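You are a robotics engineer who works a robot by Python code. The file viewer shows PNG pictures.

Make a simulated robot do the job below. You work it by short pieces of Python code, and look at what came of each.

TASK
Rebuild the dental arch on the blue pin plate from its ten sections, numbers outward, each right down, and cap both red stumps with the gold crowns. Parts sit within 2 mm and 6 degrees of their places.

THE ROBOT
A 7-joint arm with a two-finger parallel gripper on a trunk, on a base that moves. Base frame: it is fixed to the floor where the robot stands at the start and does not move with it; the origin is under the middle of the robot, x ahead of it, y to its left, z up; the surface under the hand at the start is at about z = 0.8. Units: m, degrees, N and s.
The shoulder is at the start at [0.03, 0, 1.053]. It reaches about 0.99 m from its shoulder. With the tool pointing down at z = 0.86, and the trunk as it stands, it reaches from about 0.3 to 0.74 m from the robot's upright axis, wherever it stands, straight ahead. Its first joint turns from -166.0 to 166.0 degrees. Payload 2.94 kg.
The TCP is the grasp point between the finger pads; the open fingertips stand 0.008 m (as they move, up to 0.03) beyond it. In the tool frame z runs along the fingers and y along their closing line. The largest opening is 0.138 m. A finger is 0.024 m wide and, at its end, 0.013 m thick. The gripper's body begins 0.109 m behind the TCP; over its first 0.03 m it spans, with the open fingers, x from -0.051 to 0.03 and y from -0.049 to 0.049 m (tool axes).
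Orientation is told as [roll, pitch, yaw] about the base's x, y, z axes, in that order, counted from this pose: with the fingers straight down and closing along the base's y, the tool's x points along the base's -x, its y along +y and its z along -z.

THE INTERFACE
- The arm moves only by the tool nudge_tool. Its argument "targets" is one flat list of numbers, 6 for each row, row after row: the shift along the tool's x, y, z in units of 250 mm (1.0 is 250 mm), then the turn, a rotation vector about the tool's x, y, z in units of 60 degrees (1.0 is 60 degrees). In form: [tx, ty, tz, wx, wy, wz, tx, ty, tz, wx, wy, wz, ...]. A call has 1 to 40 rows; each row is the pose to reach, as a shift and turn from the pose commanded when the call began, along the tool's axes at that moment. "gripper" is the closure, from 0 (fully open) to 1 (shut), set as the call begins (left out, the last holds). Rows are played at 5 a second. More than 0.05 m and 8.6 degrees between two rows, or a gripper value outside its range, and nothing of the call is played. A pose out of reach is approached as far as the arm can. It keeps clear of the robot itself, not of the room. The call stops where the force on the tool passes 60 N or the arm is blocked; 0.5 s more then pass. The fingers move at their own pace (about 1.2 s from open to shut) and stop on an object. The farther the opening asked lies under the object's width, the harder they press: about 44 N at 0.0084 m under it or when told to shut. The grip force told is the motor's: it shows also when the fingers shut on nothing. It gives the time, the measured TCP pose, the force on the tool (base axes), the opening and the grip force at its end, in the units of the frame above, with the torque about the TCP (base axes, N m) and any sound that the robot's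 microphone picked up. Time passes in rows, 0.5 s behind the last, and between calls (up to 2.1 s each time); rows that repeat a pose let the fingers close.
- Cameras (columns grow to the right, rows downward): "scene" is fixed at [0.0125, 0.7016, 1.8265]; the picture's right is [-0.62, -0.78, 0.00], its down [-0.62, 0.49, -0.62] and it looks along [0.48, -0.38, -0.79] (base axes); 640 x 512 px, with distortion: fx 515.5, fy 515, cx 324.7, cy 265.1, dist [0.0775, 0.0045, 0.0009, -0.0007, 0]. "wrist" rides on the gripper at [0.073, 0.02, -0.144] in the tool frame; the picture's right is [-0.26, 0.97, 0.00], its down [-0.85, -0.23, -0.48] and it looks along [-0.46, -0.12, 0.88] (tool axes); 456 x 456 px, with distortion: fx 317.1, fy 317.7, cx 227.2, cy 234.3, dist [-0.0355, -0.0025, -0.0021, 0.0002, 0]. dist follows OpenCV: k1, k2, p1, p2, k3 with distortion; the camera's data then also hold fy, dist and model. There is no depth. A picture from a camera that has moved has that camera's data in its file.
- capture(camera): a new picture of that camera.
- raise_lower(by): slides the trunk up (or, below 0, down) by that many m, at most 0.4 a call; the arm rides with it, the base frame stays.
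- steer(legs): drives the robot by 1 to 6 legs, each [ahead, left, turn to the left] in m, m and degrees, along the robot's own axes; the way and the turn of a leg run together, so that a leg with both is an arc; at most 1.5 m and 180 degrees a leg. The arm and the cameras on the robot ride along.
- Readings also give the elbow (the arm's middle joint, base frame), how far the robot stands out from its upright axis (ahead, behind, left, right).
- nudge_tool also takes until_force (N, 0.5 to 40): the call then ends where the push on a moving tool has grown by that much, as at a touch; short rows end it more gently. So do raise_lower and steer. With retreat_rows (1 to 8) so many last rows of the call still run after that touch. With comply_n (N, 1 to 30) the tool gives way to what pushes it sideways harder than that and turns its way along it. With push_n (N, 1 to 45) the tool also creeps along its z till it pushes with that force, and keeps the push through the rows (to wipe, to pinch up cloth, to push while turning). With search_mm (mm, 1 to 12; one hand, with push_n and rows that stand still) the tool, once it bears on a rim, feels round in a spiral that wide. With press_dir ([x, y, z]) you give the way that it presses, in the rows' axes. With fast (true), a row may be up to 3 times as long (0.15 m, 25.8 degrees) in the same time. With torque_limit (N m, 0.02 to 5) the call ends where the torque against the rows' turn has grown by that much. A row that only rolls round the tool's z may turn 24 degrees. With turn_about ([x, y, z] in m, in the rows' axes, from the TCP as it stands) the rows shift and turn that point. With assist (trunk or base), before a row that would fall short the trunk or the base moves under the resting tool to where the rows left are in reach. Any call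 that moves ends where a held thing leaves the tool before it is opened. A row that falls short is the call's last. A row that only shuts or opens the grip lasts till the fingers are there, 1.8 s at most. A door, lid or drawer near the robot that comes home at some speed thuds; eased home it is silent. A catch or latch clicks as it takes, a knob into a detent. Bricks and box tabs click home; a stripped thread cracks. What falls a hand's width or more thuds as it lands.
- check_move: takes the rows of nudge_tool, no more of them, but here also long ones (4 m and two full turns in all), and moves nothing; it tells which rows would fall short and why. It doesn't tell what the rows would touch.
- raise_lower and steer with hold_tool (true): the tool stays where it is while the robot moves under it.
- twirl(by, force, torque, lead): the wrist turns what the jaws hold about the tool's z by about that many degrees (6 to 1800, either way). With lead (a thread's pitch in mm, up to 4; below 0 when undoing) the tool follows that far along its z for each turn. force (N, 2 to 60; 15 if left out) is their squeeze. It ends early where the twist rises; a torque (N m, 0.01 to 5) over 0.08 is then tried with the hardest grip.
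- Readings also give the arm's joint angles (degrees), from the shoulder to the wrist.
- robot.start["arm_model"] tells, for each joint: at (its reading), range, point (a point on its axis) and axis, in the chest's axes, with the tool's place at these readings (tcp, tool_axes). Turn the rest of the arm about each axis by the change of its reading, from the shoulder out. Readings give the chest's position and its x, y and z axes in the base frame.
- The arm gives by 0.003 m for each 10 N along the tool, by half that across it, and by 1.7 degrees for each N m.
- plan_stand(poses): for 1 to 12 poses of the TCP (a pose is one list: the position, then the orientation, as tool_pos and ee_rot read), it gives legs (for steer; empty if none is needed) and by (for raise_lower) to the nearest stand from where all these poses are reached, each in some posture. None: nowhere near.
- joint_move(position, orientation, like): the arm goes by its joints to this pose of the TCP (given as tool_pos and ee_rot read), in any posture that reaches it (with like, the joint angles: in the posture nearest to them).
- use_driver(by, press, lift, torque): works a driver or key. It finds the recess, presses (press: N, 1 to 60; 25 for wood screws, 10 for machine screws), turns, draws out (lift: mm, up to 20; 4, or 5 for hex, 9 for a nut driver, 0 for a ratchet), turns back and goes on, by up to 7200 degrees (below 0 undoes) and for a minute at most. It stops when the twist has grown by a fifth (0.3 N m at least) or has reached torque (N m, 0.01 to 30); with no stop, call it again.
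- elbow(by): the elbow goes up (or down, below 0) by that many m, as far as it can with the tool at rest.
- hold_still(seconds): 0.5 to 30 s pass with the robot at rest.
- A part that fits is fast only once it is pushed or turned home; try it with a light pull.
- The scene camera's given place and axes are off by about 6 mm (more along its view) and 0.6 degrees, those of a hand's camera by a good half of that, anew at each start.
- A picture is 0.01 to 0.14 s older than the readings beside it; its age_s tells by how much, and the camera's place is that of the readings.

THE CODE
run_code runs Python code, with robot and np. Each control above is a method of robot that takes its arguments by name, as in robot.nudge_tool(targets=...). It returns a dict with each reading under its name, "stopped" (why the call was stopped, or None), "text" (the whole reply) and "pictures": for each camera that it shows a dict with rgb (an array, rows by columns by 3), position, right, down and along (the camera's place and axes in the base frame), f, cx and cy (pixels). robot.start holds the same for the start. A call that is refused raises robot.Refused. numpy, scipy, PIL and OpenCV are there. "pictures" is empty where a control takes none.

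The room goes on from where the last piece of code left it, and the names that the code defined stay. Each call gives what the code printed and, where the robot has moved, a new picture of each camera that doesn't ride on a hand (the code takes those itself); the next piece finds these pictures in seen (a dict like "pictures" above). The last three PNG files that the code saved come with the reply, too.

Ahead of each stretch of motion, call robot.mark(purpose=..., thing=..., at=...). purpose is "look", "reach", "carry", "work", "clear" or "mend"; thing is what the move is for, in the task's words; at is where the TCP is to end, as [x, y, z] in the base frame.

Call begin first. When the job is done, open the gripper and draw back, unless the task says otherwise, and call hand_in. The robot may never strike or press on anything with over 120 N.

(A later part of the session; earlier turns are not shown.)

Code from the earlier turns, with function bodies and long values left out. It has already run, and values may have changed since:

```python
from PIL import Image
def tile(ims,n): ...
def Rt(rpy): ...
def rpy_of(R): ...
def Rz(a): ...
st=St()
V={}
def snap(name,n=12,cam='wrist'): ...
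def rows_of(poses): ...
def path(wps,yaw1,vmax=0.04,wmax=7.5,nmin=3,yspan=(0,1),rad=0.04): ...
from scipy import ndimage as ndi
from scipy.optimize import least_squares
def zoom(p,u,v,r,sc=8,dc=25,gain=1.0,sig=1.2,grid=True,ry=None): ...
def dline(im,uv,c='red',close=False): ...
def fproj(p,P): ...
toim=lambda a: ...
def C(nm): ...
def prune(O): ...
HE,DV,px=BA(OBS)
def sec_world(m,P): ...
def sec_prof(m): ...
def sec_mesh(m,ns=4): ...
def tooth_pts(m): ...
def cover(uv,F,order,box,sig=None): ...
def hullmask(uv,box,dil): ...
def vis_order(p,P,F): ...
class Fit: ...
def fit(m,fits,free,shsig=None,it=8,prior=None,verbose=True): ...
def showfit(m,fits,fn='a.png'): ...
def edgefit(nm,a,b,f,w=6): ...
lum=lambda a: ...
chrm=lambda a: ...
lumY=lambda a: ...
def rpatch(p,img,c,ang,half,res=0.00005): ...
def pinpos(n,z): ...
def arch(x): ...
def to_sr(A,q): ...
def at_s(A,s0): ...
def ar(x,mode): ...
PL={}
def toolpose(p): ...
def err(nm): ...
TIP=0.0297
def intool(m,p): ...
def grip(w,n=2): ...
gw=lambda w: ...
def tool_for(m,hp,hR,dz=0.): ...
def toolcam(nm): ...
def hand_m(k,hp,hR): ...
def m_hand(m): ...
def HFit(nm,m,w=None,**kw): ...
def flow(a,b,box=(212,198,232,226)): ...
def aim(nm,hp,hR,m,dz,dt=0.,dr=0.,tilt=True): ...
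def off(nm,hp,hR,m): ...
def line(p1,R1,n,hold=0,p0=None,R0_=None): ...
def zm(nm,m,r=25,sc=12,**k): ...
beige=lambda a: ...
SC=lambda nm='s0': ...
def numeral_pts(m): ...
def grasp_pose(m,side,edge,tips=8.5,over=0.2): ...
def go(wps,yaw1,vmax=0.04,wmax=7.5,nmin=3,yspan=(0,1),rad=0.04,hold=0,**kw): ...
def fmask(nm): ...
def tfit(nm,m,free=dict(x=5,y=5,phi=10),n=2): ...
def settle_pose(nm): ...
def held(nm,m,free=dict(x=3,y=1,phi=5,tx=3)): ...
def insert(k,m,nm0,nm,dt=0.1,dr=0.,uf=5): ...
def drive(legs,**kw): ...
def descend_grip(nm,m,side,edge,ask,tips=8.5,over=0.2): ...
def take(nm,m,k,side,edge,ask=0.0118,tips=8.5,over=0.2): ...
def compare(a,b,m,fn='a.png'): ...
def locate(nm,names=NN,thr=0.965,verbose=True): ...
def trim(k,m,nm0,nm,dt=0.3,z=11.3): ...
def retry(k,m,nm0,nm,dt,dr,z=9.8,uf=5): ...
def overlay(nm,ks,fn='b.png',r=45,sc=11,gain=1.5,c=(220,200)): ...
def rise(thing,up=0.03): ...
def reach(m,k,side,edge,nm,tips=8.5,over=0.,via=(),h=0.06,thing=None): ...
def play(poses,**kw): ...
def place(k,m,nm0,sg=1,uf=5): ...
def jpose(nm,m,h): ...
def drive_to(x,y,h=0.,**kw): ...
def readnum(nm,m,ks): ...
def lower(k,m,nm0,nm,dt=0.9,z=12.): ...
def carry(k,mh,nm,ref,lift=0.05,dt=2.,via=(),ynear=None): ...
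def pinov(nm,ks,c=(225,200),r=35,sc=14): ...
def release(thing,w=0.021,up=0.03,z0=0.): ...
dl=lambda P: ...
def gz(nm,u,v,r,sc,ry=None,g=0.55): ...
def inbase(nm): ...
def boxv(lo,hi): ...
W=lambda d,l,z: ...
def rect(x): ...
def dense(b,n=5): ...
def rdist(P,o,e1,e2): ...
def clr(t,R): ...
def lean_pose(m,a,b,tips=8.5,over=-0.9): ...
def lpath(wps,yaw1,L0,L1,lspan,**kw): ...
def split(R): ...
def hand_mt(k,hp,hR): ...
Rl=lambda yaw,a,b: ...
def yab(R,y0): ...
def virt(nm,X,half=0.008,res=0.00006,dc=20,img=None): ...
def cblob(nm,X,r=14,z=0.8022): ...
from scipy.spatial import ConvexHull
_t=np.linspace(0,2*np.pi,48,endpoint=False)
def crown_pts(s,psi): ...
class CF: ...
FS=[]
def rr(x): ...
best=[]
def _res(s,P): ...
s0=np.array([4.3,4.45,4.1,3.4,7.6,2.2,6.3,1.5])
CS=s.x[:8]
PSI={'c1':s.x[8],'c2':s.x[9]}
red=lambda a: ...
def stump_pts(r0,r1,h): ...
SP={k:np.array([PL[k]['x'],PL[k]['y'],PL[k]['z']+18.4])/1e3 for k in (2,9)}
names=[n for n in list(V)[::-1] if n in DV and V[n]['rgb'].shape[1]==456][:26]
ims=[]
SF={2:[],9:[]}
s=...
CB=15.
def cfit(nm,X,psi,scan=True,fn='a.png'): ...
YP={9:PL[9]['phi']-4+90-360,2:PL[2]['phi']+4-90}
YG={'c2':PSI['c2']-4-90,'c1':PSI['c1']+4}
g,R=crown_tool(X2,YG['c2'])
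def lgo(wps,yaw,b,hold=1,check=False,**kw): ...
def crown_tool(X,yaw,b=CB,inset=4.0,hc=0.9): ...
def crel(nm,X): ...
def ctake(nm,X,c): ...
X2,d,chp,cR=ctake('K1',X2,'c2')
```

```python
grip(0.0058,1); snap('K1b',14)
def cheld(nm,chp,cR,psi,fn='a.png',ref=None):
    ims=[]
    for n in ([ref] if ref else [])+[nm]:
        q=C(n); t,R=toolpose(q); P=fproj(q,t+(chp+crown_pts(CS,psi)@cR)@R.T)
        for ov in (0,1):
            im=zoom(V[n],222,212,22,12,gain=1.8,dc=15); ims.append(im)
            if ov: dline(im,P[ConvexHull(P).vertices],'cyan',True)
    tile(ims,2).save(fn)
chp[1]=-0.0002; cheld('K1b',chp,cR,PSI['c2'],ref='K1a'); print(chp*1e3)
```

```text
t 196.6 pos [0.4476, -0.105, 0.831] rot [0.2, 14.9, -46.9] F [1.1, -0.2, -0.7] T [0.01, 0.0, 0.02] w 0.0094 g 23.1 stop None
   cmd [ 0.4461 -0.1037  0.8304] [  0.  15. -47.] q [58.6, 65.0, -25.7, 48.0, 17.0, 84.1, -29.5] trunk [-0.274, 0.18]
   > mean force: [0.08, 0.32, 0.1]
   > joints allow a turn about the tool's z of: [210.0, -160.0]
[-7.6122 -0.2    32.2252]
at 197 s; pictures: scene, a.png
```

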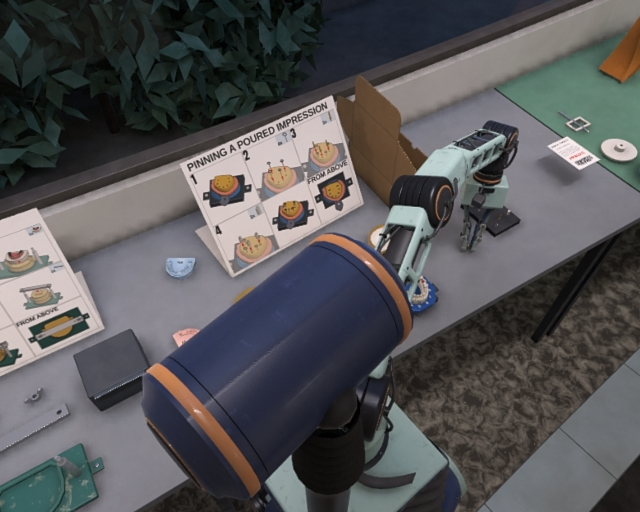

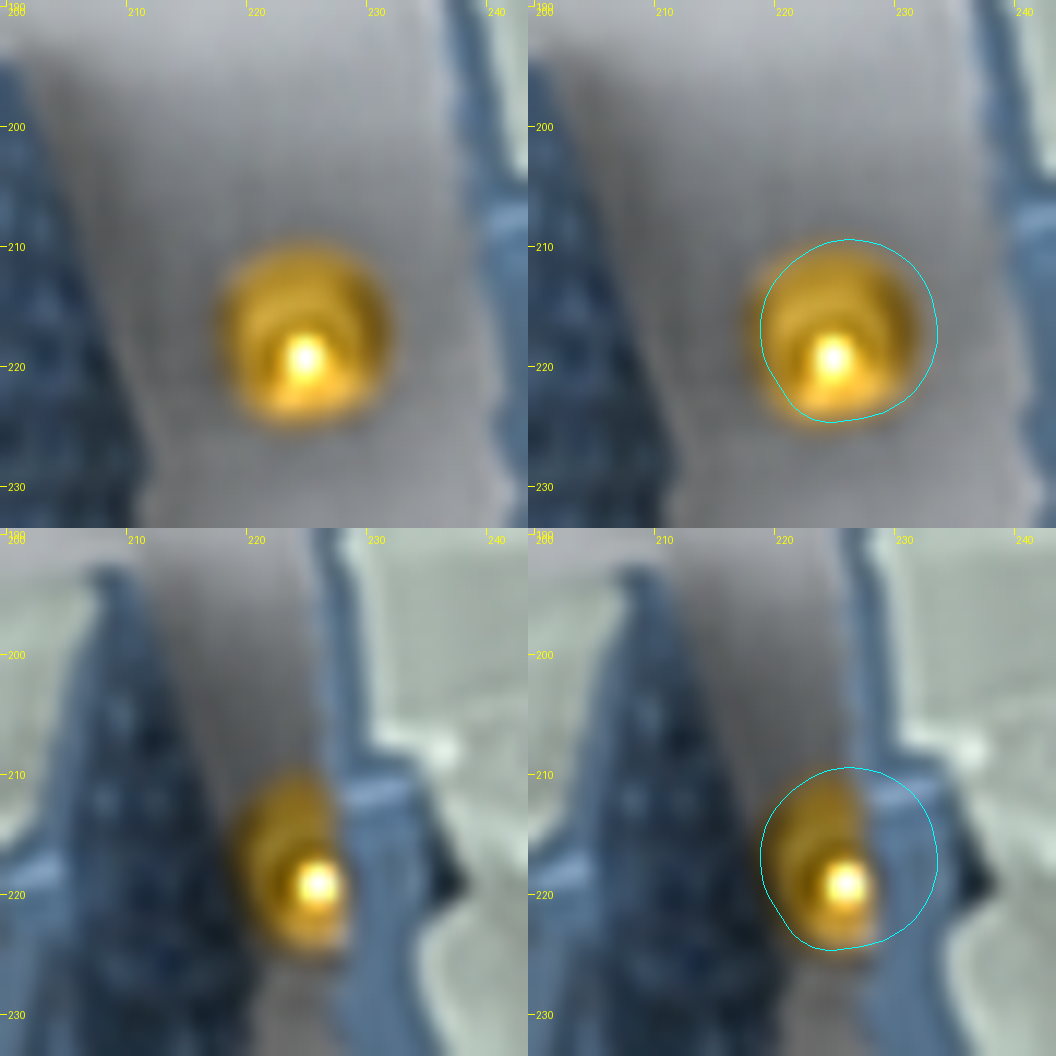

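```python
chp[1]=-0.0003
def coff(nm,k,chp,cR):
    t,R=toolpose(C(nm)); Rm=Rz(PL[k]['phi']); d=Rm.T@(t+R@chp-SP[k])*1e3; ax=Rm.T@R@cR.T@[0,0,1.]
    print(nm,'crown offset radial,tang,z',d.round(2),'tilt',np.degrees(ax[:2]).round(2)); return d
def cview(nm,k,chp,cR,psi,fn='b.png'):
    q=C(nm); t,R=toolpose(q); ims=[zoom(V[nm],222,205,38,11,gain=1.5,dc=18) for i in (0,1)]
    P=fproj(q,t+(chp+crown_pts(CS,psi)@cR)@R.T); dline(ims[1],P[ConvexHull(P).vertices],'cyan',True)
    P=fproj(q,SP[k]+stump_pts(2.95,2.5,4.3)); dline(ims[1],P[ConvexHull(P).vertices],'red',True)
    for j in (k-1,k,k+1):
        P,F,_=sec_mesh(PL[j],2); P=fproj(q,P); dline(ims[1],P[ConvexHull(P).vertices],'lime',True)
    tile(ims,2).save(fn)
def ccarry(k,c,chp,cR,nm,ref):
    R=Rl(YP[k],0,CB); t0=SP[k]-R@chp; robot.mark(purpose='carry',thing='gold crown',at=[float(x) for x in t0])
    lgo([st.p+[0,0,0.065],t0+[0,0,0.035],t0+[0,0,0.012]],YP[k],CB,rad=0.04,yspan=(0.1,0.9),hold=1)
    snap(nm,14); locate(nm,thr=0.9); cheld(nm,chp,cR,PSI[c],ref=ref); cview(nm,k,chp,cR,PSI[c]); return coff(nm,k,chp,cR)
d=ccarry(9,'c2',chp,cR,'K2','K1b')
```

```text
10 every row is in reach
t 199.2 pos [0.4221, 0.0866, 0.889] rot [0.0, 14.7, -23.4] F [-0.4, 0.7, -0.3] T [-0.03, 0.0, -0.02] w 0.0094 g 29.9 stop None
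   cmd [0.4222 0.0885 0.8877] [  0.     15.    -23.353] q [37.9, 29.5, -27.9, 104.9, 4.6, 60.0, -42.9] trunk [-0.274, 0.18]
   > joints allow a turn about the tool's z of: [260.0, -190.0]
K2 [('n1', 0.98), ('n2', 0.977), ('n3', 0.99), ('n4', 0.973), ('n5', 0.988), ('n6', 0.991), ('n7', 0.947)] dv [ 0.96 -0.76  0.72] 1.08 [-0.   -0.   -0.01] rms 0.073
K2 crown offset radial,tang,z [ 1.67  1.64 12.71] tilt [-0.25 -0.26]
at 199 s; pictures: scene, a.png, b.png
```

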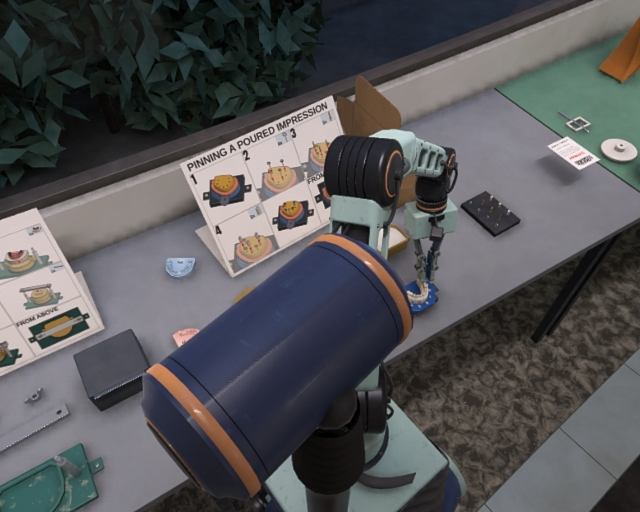

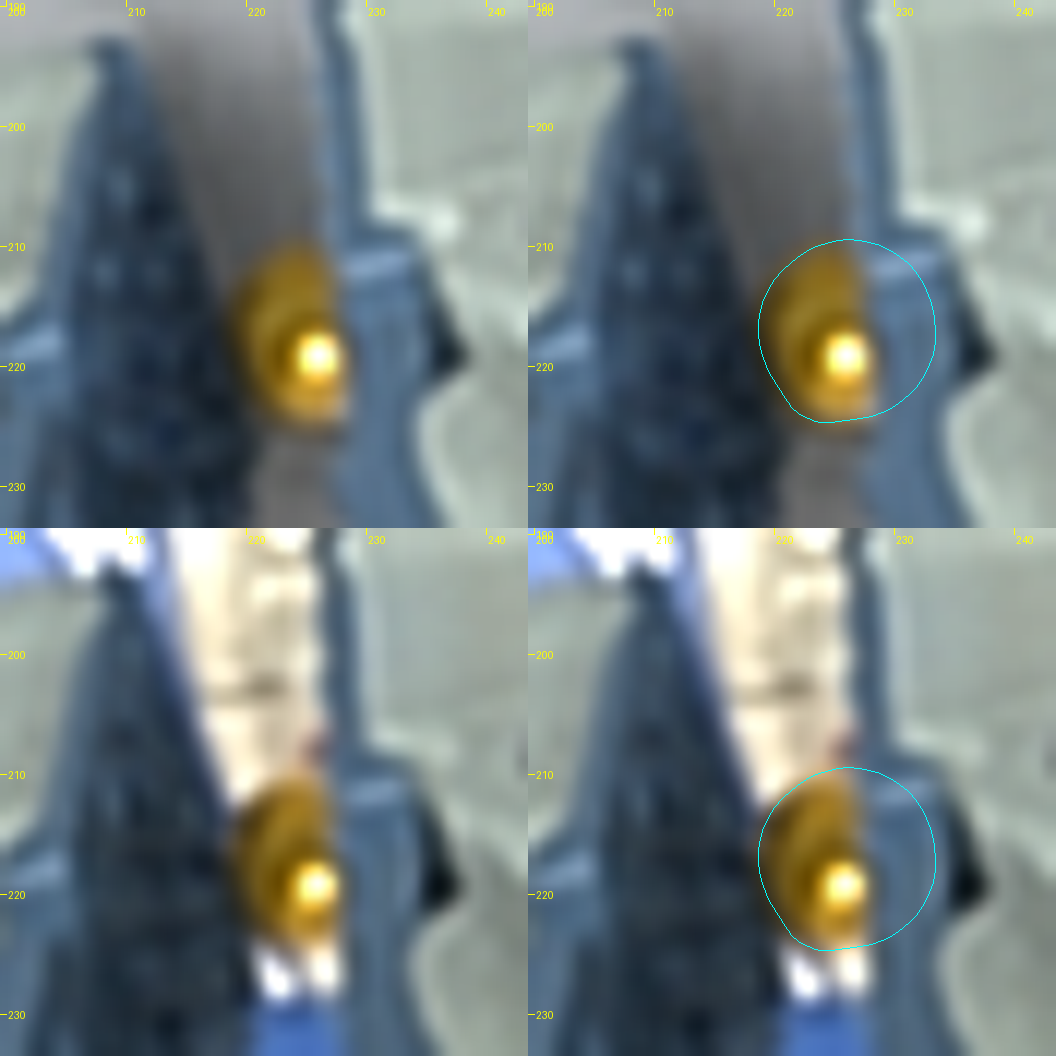

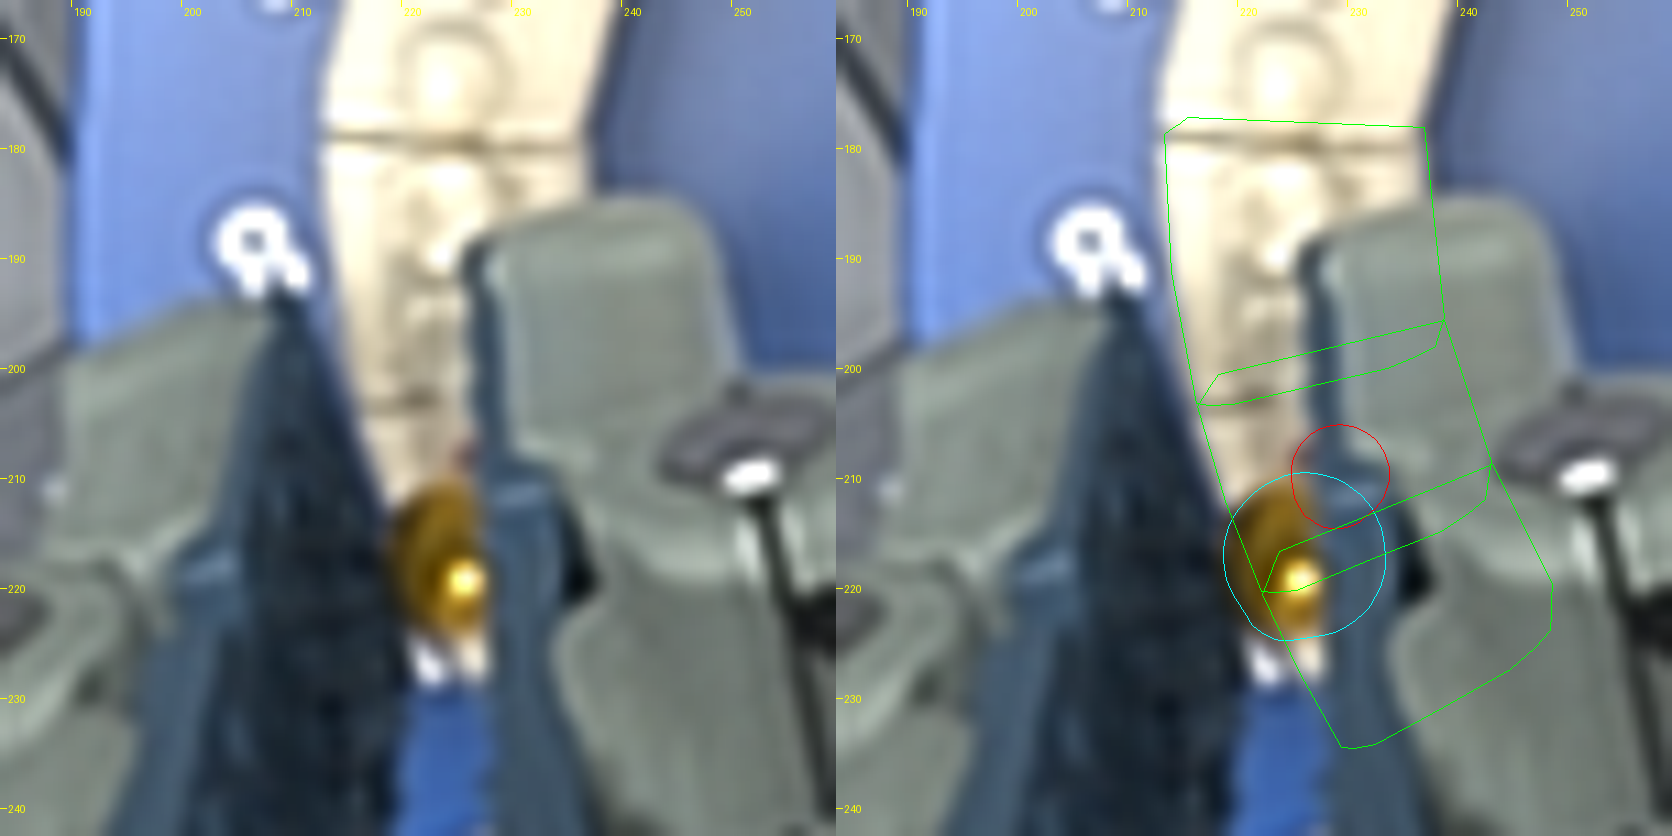

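```python
def cstep(k,d,z,nm,chp,cR,psi,n=2,tgt=(0,0)):
    Rm=Rz(PL[k]['phi']); p1=st.p+Rm@(np.array([*tgt,z])-d)/1e3; h=st.p[2]-p1[2]
    play([(p1+[0,0,h*f],st.R) for f in {1:(0,),2:(0.5,0),3:(0.7,0.25,0)}[n]],until_force=4)
    snap(nm,12); locate(nm,thr=0.9); cview(nm,k,chp,cR,psi); return coff(nm,k,chp,cR)
d=cstep(9,d,6.3,'K2l',chp,cR,PSI['c2'],3)
```

```text
t 200.1 pos [0.4204, 0.0893, 0.8806] rot [0.0, 14.7, -23.4] F [-0.1, 0.0, 0.3] T [0.01, 0.02, -0.02] w 0.0094 g 29.4 stop None
   cmd [0.4212 0.0906 0.8813] [  0.     15.    -23.353] q [38.0, 29.8, -27.8, 105.8, 4.7, 58.9, -42.9] trunk [-0.274, 0.18]
   > joints allow a turn about the tool's z of: [260.0, -190.0]
K2l [('n1', 0.986), ('n2', 0.983), ('n3', 0.993), ('n4', 0.981), ('n5', 0.993), ('n6', 0.991), ('n7', 0.935)] dv [ 0.95 -0.26  0.32] -0.38 [ 0.   -0.01 -0.03] rms 0.059
K2l crown offset radial,tang,z [ 0.02 -0.7   6.47] tilt [-0.14 -0.27]
at 200 s; pictures: scene, b.png
```

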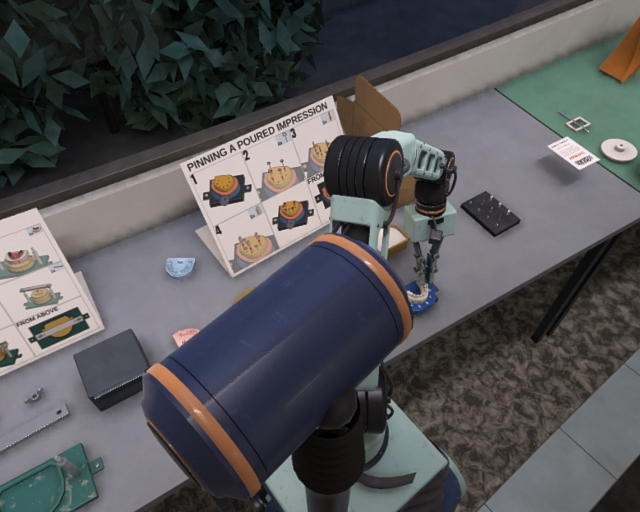

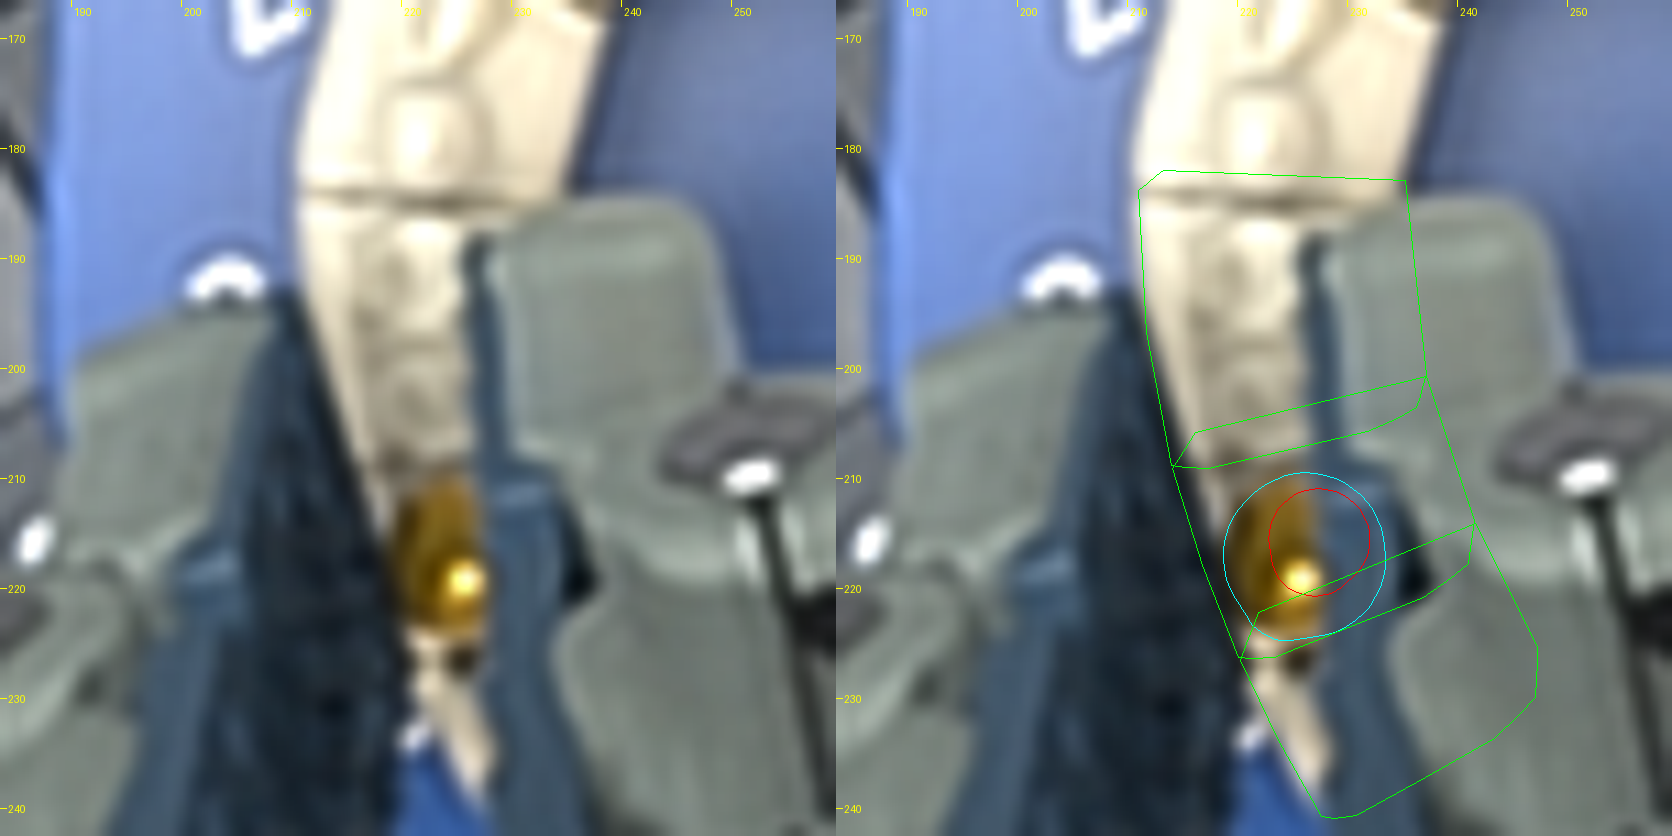

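```python
def cinsert(k,d,nm,chp,cR,psi,ref,uf=5):
    Rm=Rz(PL[k]['phi']); p1=st.p+Rm@(np.array([0,0,min(d[2]-0.4,5.8)])-d)/1e3; p2=p1-[0,0,0.0088]
    play(line(p1,st.R,1)+line(p2,st.R,7,p0=p1,R0_=st.R),until_force=uf)
    snap(nm,14); locate(nm,thr=0.9); cheld(nm,chp,cR,psi,ref=ref); cview(nm,k,chp,cR,psi); return coff(nm,k,chp,cR)
d=cinsert(9,d,'K2i',chp,cR,PSI['c2'],'K2l')
```

```text
t 202.3 pos [0.4215, 0.0903, 0.8754] rot [0.0, 14.7, -23.4] F [-0.6, -0.1, 0.9] T [0.0, 0.0, -0.01] w 0.0094 g 28.9 stop stopped in row 8: the force on the tool changed by as much as was asked; the commanded pose now lies on the row's line, as far along as the tool got
   cmd [0.4218 0.0904 0.8754] [  0.     15.    -23.353] q [38.1, 30.4, -27.6, 106.0, 5.0, 58.1, -42.9] trunk [-0.274, 0.18]
   > joints allow a turn about the tool's z of: [260.0, -190.0]
   > stopped in row 8: the force on the tool changed by as much as was asked; the commanded pose now lies on the row's line, as far along as the tool got
K2i [('n1', 0.984), ('n2', 0.984), ('n3', 0.995), ('n4', 0.983), ('n5', 0.991), ('n6', 0.993), ('n7', 0.934)] dv [ 0.92  1.5  -0.59] -0.4 [ 0.    0.   -0.05] rms 0.075
K2i crown offset radial,tang,z [-0.4  -0.2   0.15] tilt [-0.17 -0.23]
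at 202 s; pictures: scene, a.png, b.png
```

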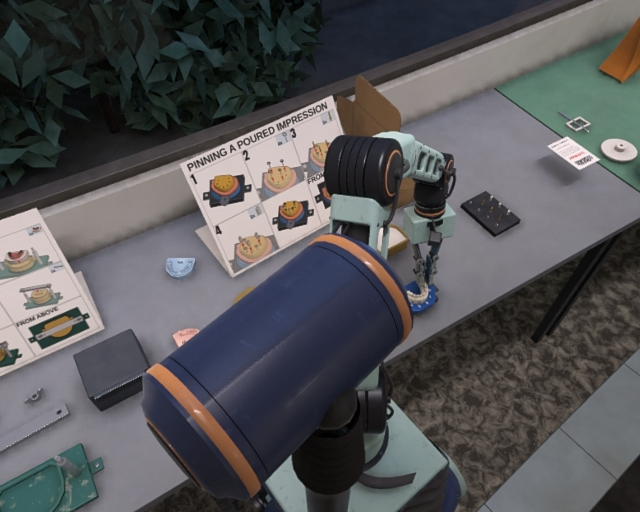

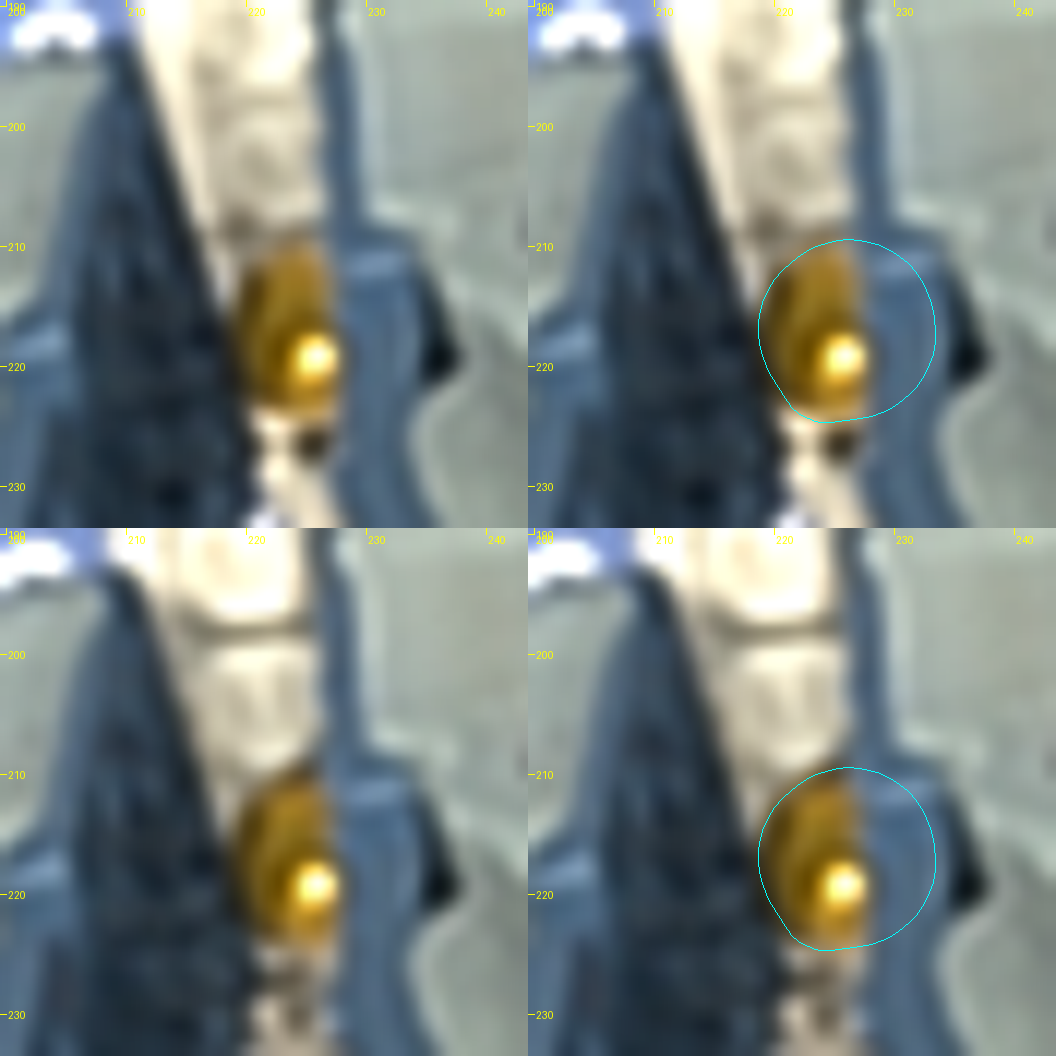

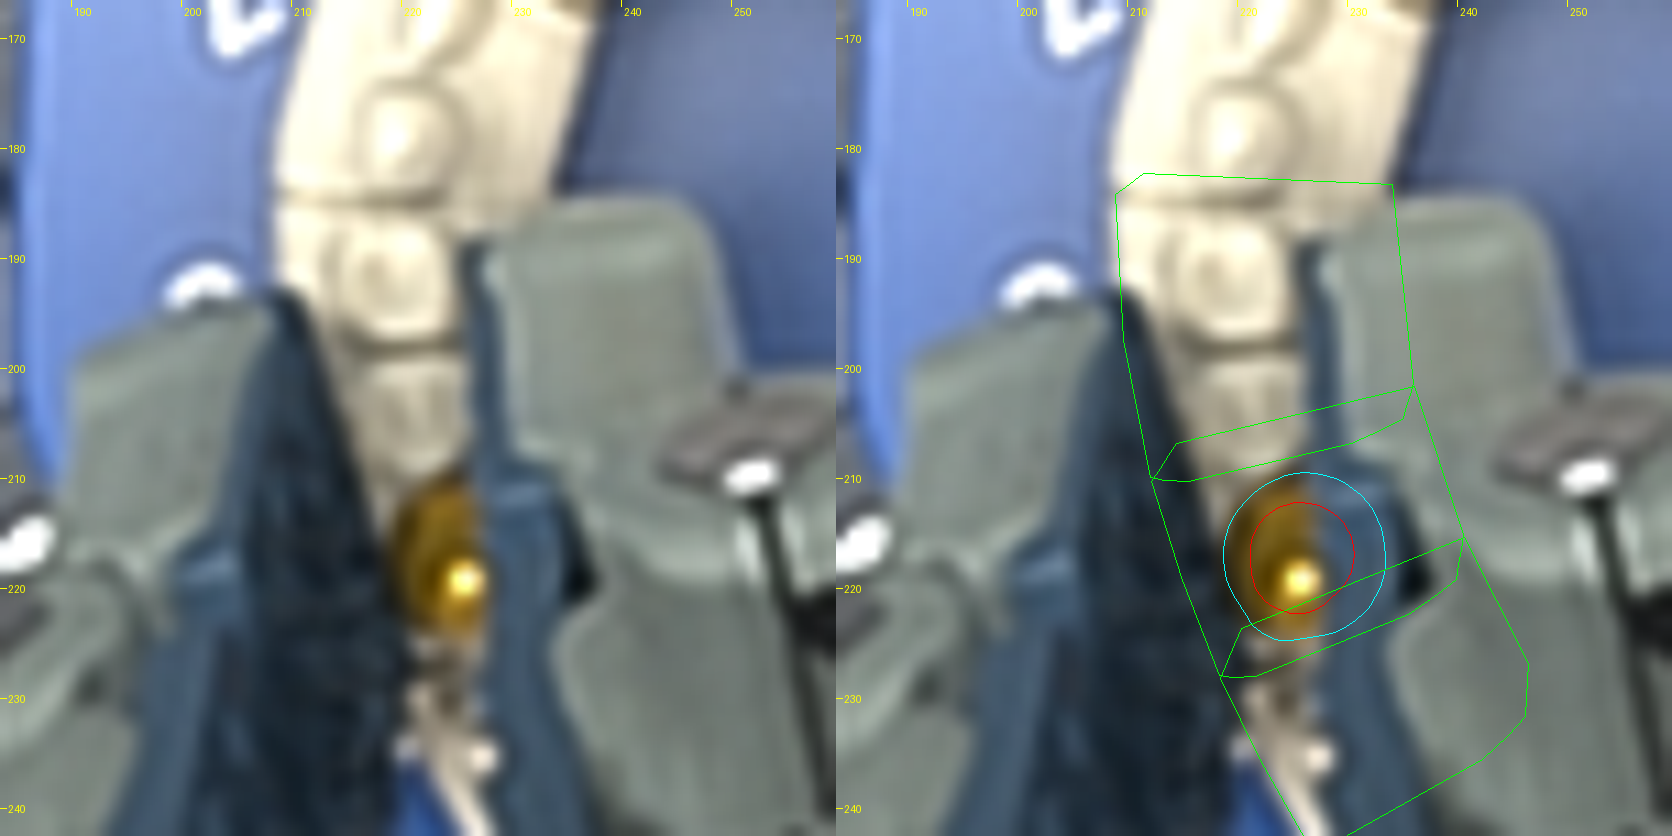

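```python
def crelease(up=0.028):
    p1=st.p+[0,0,up]; robot.mark(purpose='clear',thing='gold crown',at=[float(x) for x in p1])
    play([(st.p+np.array([0,0,up*f]),st.R) for f in (0,0.1,0.5,1)],gripper=gw(0.021))
crelease(); snap('K2r',14); locate('K2r',thr=0.9)
def cseat(nm,ks,fn='b.png',r=28,sc=12):
    q=C(nm); ims=[]
    for k in ks:
        P=fproj(q,SP[k]+crown_pts(CS,PL[k]['phi'])); a=[zoom(V[nm],*P.mean(0),r,sc,gain=1.2,dc=18) for i in (0,1)]; dline(a[1],P[ConvexHull(P).vertices],'blue',True); ims+=a
        f=CF(q,P.mean(0),15,masks=fmask(nm)); f.ok[:]=True
        s=least_squares(lambda d:f.res(SP[k]+np.r_[d,0]/1e3+crown_pts(CS,PL[k]['phi']))/3,[0,0],loss='soft_l1'); print(nm,k,'crown off xy',s.x.round(2))
    tile(ims,2).save(fn)
cseat('K2r',[9])
X1=np.array([0.5075,0.3467,0.7982]); g,R=crown_tool(X1,YG['c1'])
ps=lgo([st.p+[0.01,0.03,0.004],g+[0,0,0.07],g+[0,0,0.016]],YG['c1'],CB,rad=0.05,yspan=(0,0.9),hold=2,check=True)
```

```text
t 203.7 pos [0.4216, 0.0892, 0.9038] rot [-0.1, 14.7, -23.4] F [-0.3, 0.4, 0.1] T [0.01, 0.01, 0.01] w 0.0209 g 0.0 stop None
   cmd [0.4218 0.0904 0.9034] [  0.     15.    -23.353] q [37.4, 27.6, -28.3, 104.7, 3.7, 61.8, -42.5] trunk [-0.274, 0.18]
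   > joints allow a turn about the tool's z of: [260.0, -150.0]
K2r [('n1', 0.987), ('n2', 0.983), ('n3', 0.99), ('n4', 0.98), ('n5', 0.989), ('n6', 0.989), ('n7', 0.958), ('n8', 0.947)] dv [ 0.15 -0.17 -1.  ] 0.09 [-0.01  0.01 -0.1 ] rms 0.065
K2r 9 crown off xy [-0.08  0.28]
12 every row is in reach
at 204 s; pictures: scene, b.png
```

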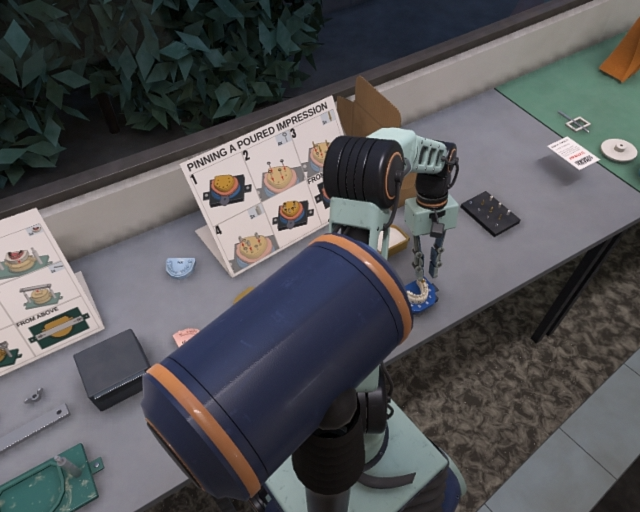

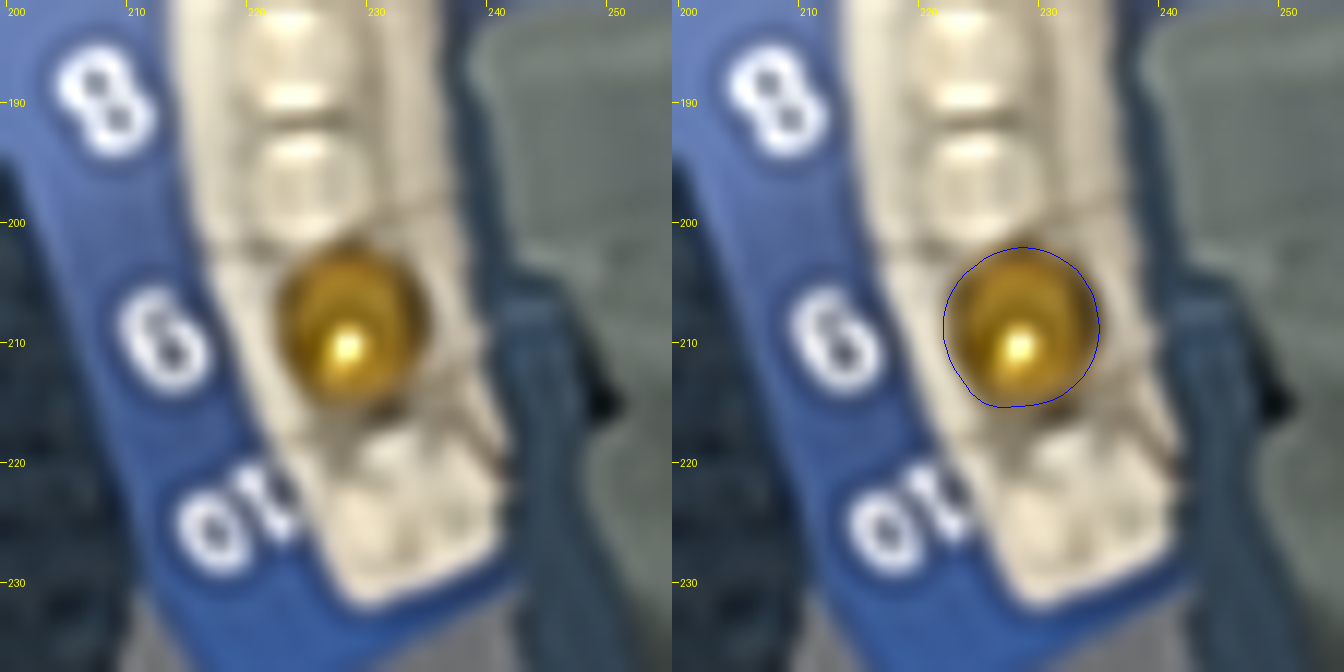

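```python
robot.mark(purpose='reach',thing='gold crown',at=[float(x) for x in g])
lgo([g+[0,0,0.072],g+[0,0,0.016]],YG['c1'],CB,rad=0.05,yspan=(0,0.9),hold=2)
snap('L1',14); settle_pose('L1'); X1=cfit('L1',X1,PSI['c1'],fn='b.png'); print(err('L1'))
if np.linalg.norm(X1-[0.5075,0.3467,0.7982])<0.004: X1,d,chp1,cR1=ctake('L1',X1,'c1')
```

```text
12 every row is in reach
t 206.5 pos [0.5075, 0.3459, 0.8457] rot [0.0, 14.8, 33.8] F [1.3, 0.0, -0.8] T [0.0, -0.01, -0.01] w 0.0209 g 0.0 stop None
   cmd [0.5075 0.3469 0.8469] [ 0.     15.     33.7918] q [6.8, 15.1, -9.4, 134.4, -13.4, 41.2, -38.4] trunk [-0.274, 0.18]
   > mean force: [0.11, 0.0, 0.08]
   > joints allow a turn about the tool's z of: [290.0, -180.0]
L1 crown [0.5069 0.3478 0.7982] cusps 20.0 rms 2.4
(array([ 0.0003, -0.0009, -0.0003]), array([ 0.115 , -0.1228, -0.215 ]))
t 207.7 pos [0.5064, 0.3476, 0.8307] rot [0.1, 14.9, 33.7] F [-0.9, 0.9, 0.7] T [0.0, -0.01, -0.01] w 0.0209 g 0.1 stop None
   cmd [0.5066 0.3489 0.8312] [ 0.     15.     33.7918] q [6.6, 17.3, -9.2, 135.0, -13.6, 38.5, -37.4] trunk [-0.274, 0.18]
   > joints allow a turn about the tool's z of: [290.0, -180.0]
L1a crown [0.5068 0.3474 0.7982] cusps 21.2 rms 3.9
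L1a inset, side, corner height [ 4.28 -0.77  1.42]
at 208 s; pictures: scene, b.png, a.png
```

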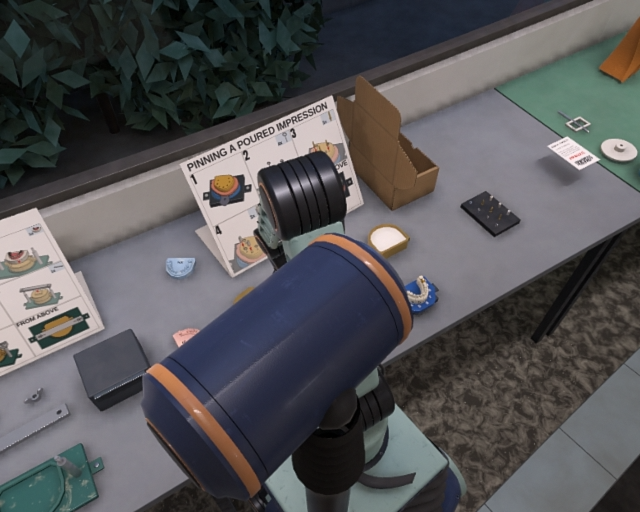

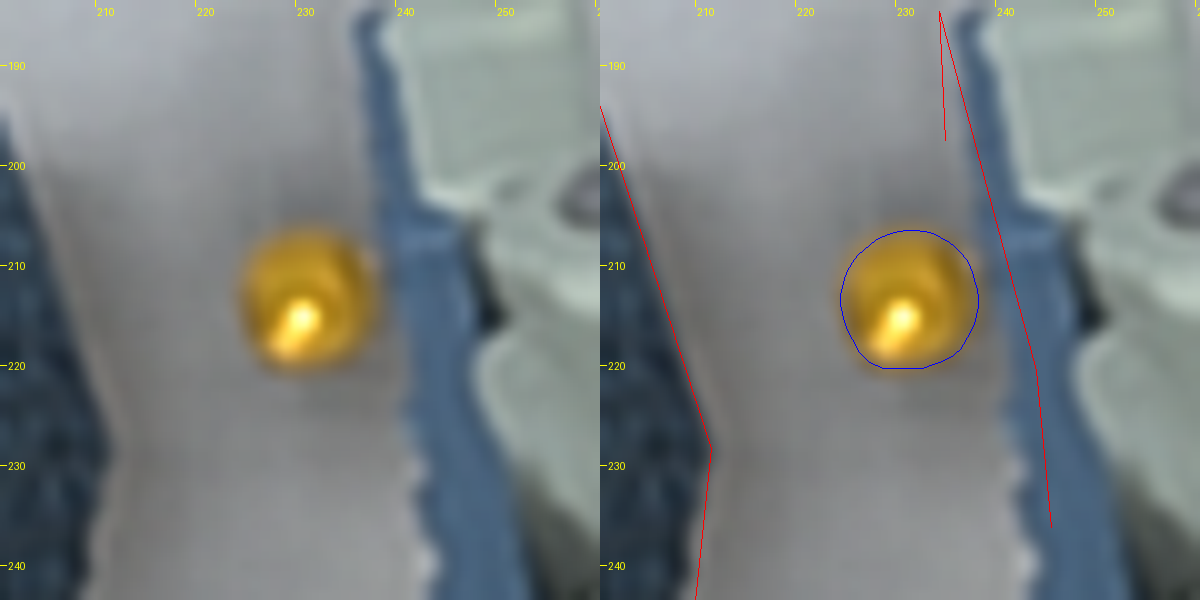

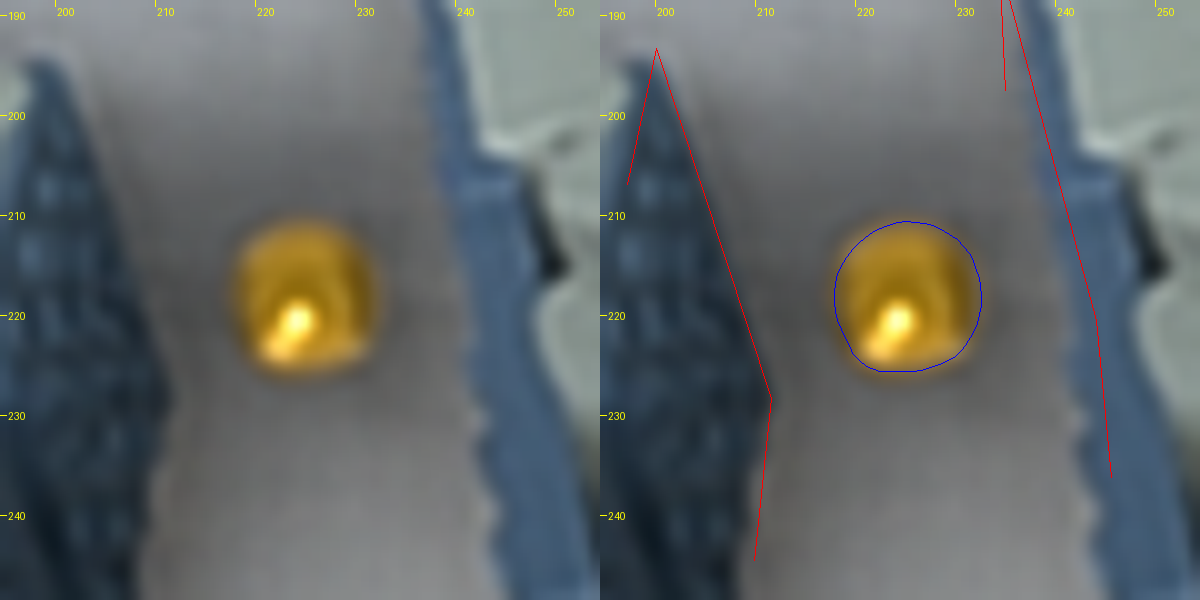

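```python
r=grip(0.006,1); snap('L1b',14); chp1[1]=-0.0003; cheld('L1b',chp1,cR1,PSI['c1'],fn='c.png',ref='L1a')
def spot(nm):
    I=V[nm]['img'][212:228,220:229,0]; I=np.clip(I-0.85*I.max(),0,None); return np.array(ndi.center_of_mass(I))[::-1]+[220,212]
print(spot('L1a'),spot('L1b'))
if 0.0088<r['gripper_width']<0.0100 and np.linalg.norm(spot('L1b')-spot('L1a')-[1.1,-0.2])<1.5:
    d=ccarry(2,'c1',chp1,cR1,'L2','L1b')
```

```text
t 208.6 pos [0.5064, 0.3472, 0.8304] rot [0.1, 14.9, 33.7] F [-0.6, 0.2, -0.4] T [0.0, -0.03, 0.02] w 0.0093 g 13.4 stop None
   cmd [0.5066 0.3489 0.8312] [ 0.     15.     33.7918] q [6.6, 17.3, -9.3, 135.1, -13.5, 38.3, -37.5] trunk [-0.274, 0.18]
   > mean force: [-0.08, -0.18, 1.11]
   > joints allow a turn about the tool's z of: [290.0, -180.0]
[224.0871 220.9931] [225.2857 220.7446]
11 every row is in reach
t 211.2 pos [0.4258, 0.1405, 0.8861] rot [-0.1, 14.8, 10.0] F [-0.6, 0.2, -0.4] T [0.03, -0.01, 0.0] w 0.0093 g 13.1 stop None
   cmd [0.4275 0.1415 0.8878] [ 0.    15.    10.029] q [31.2, 19.5, -23.9, 119.5, -7.3, 49.3, -58.9] trunk [-0.274, 0.18]
   > joints allow a turn about the tool's z of: [300.0, -120.0]
L2 [('n4', 0.991), ('n5', 0.992), ('n6', 0.994)] dv [ 0.81 -1.38 -0.09] -0.44 [-0.01 -0.   -0.02] rms 0.035
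L2 crown offset radial,tang,z [-1.49  0.73 11.93] tilt [-0.07  0.05]
at 211 s; pictures: scene, c.png, a.png, b.png
```

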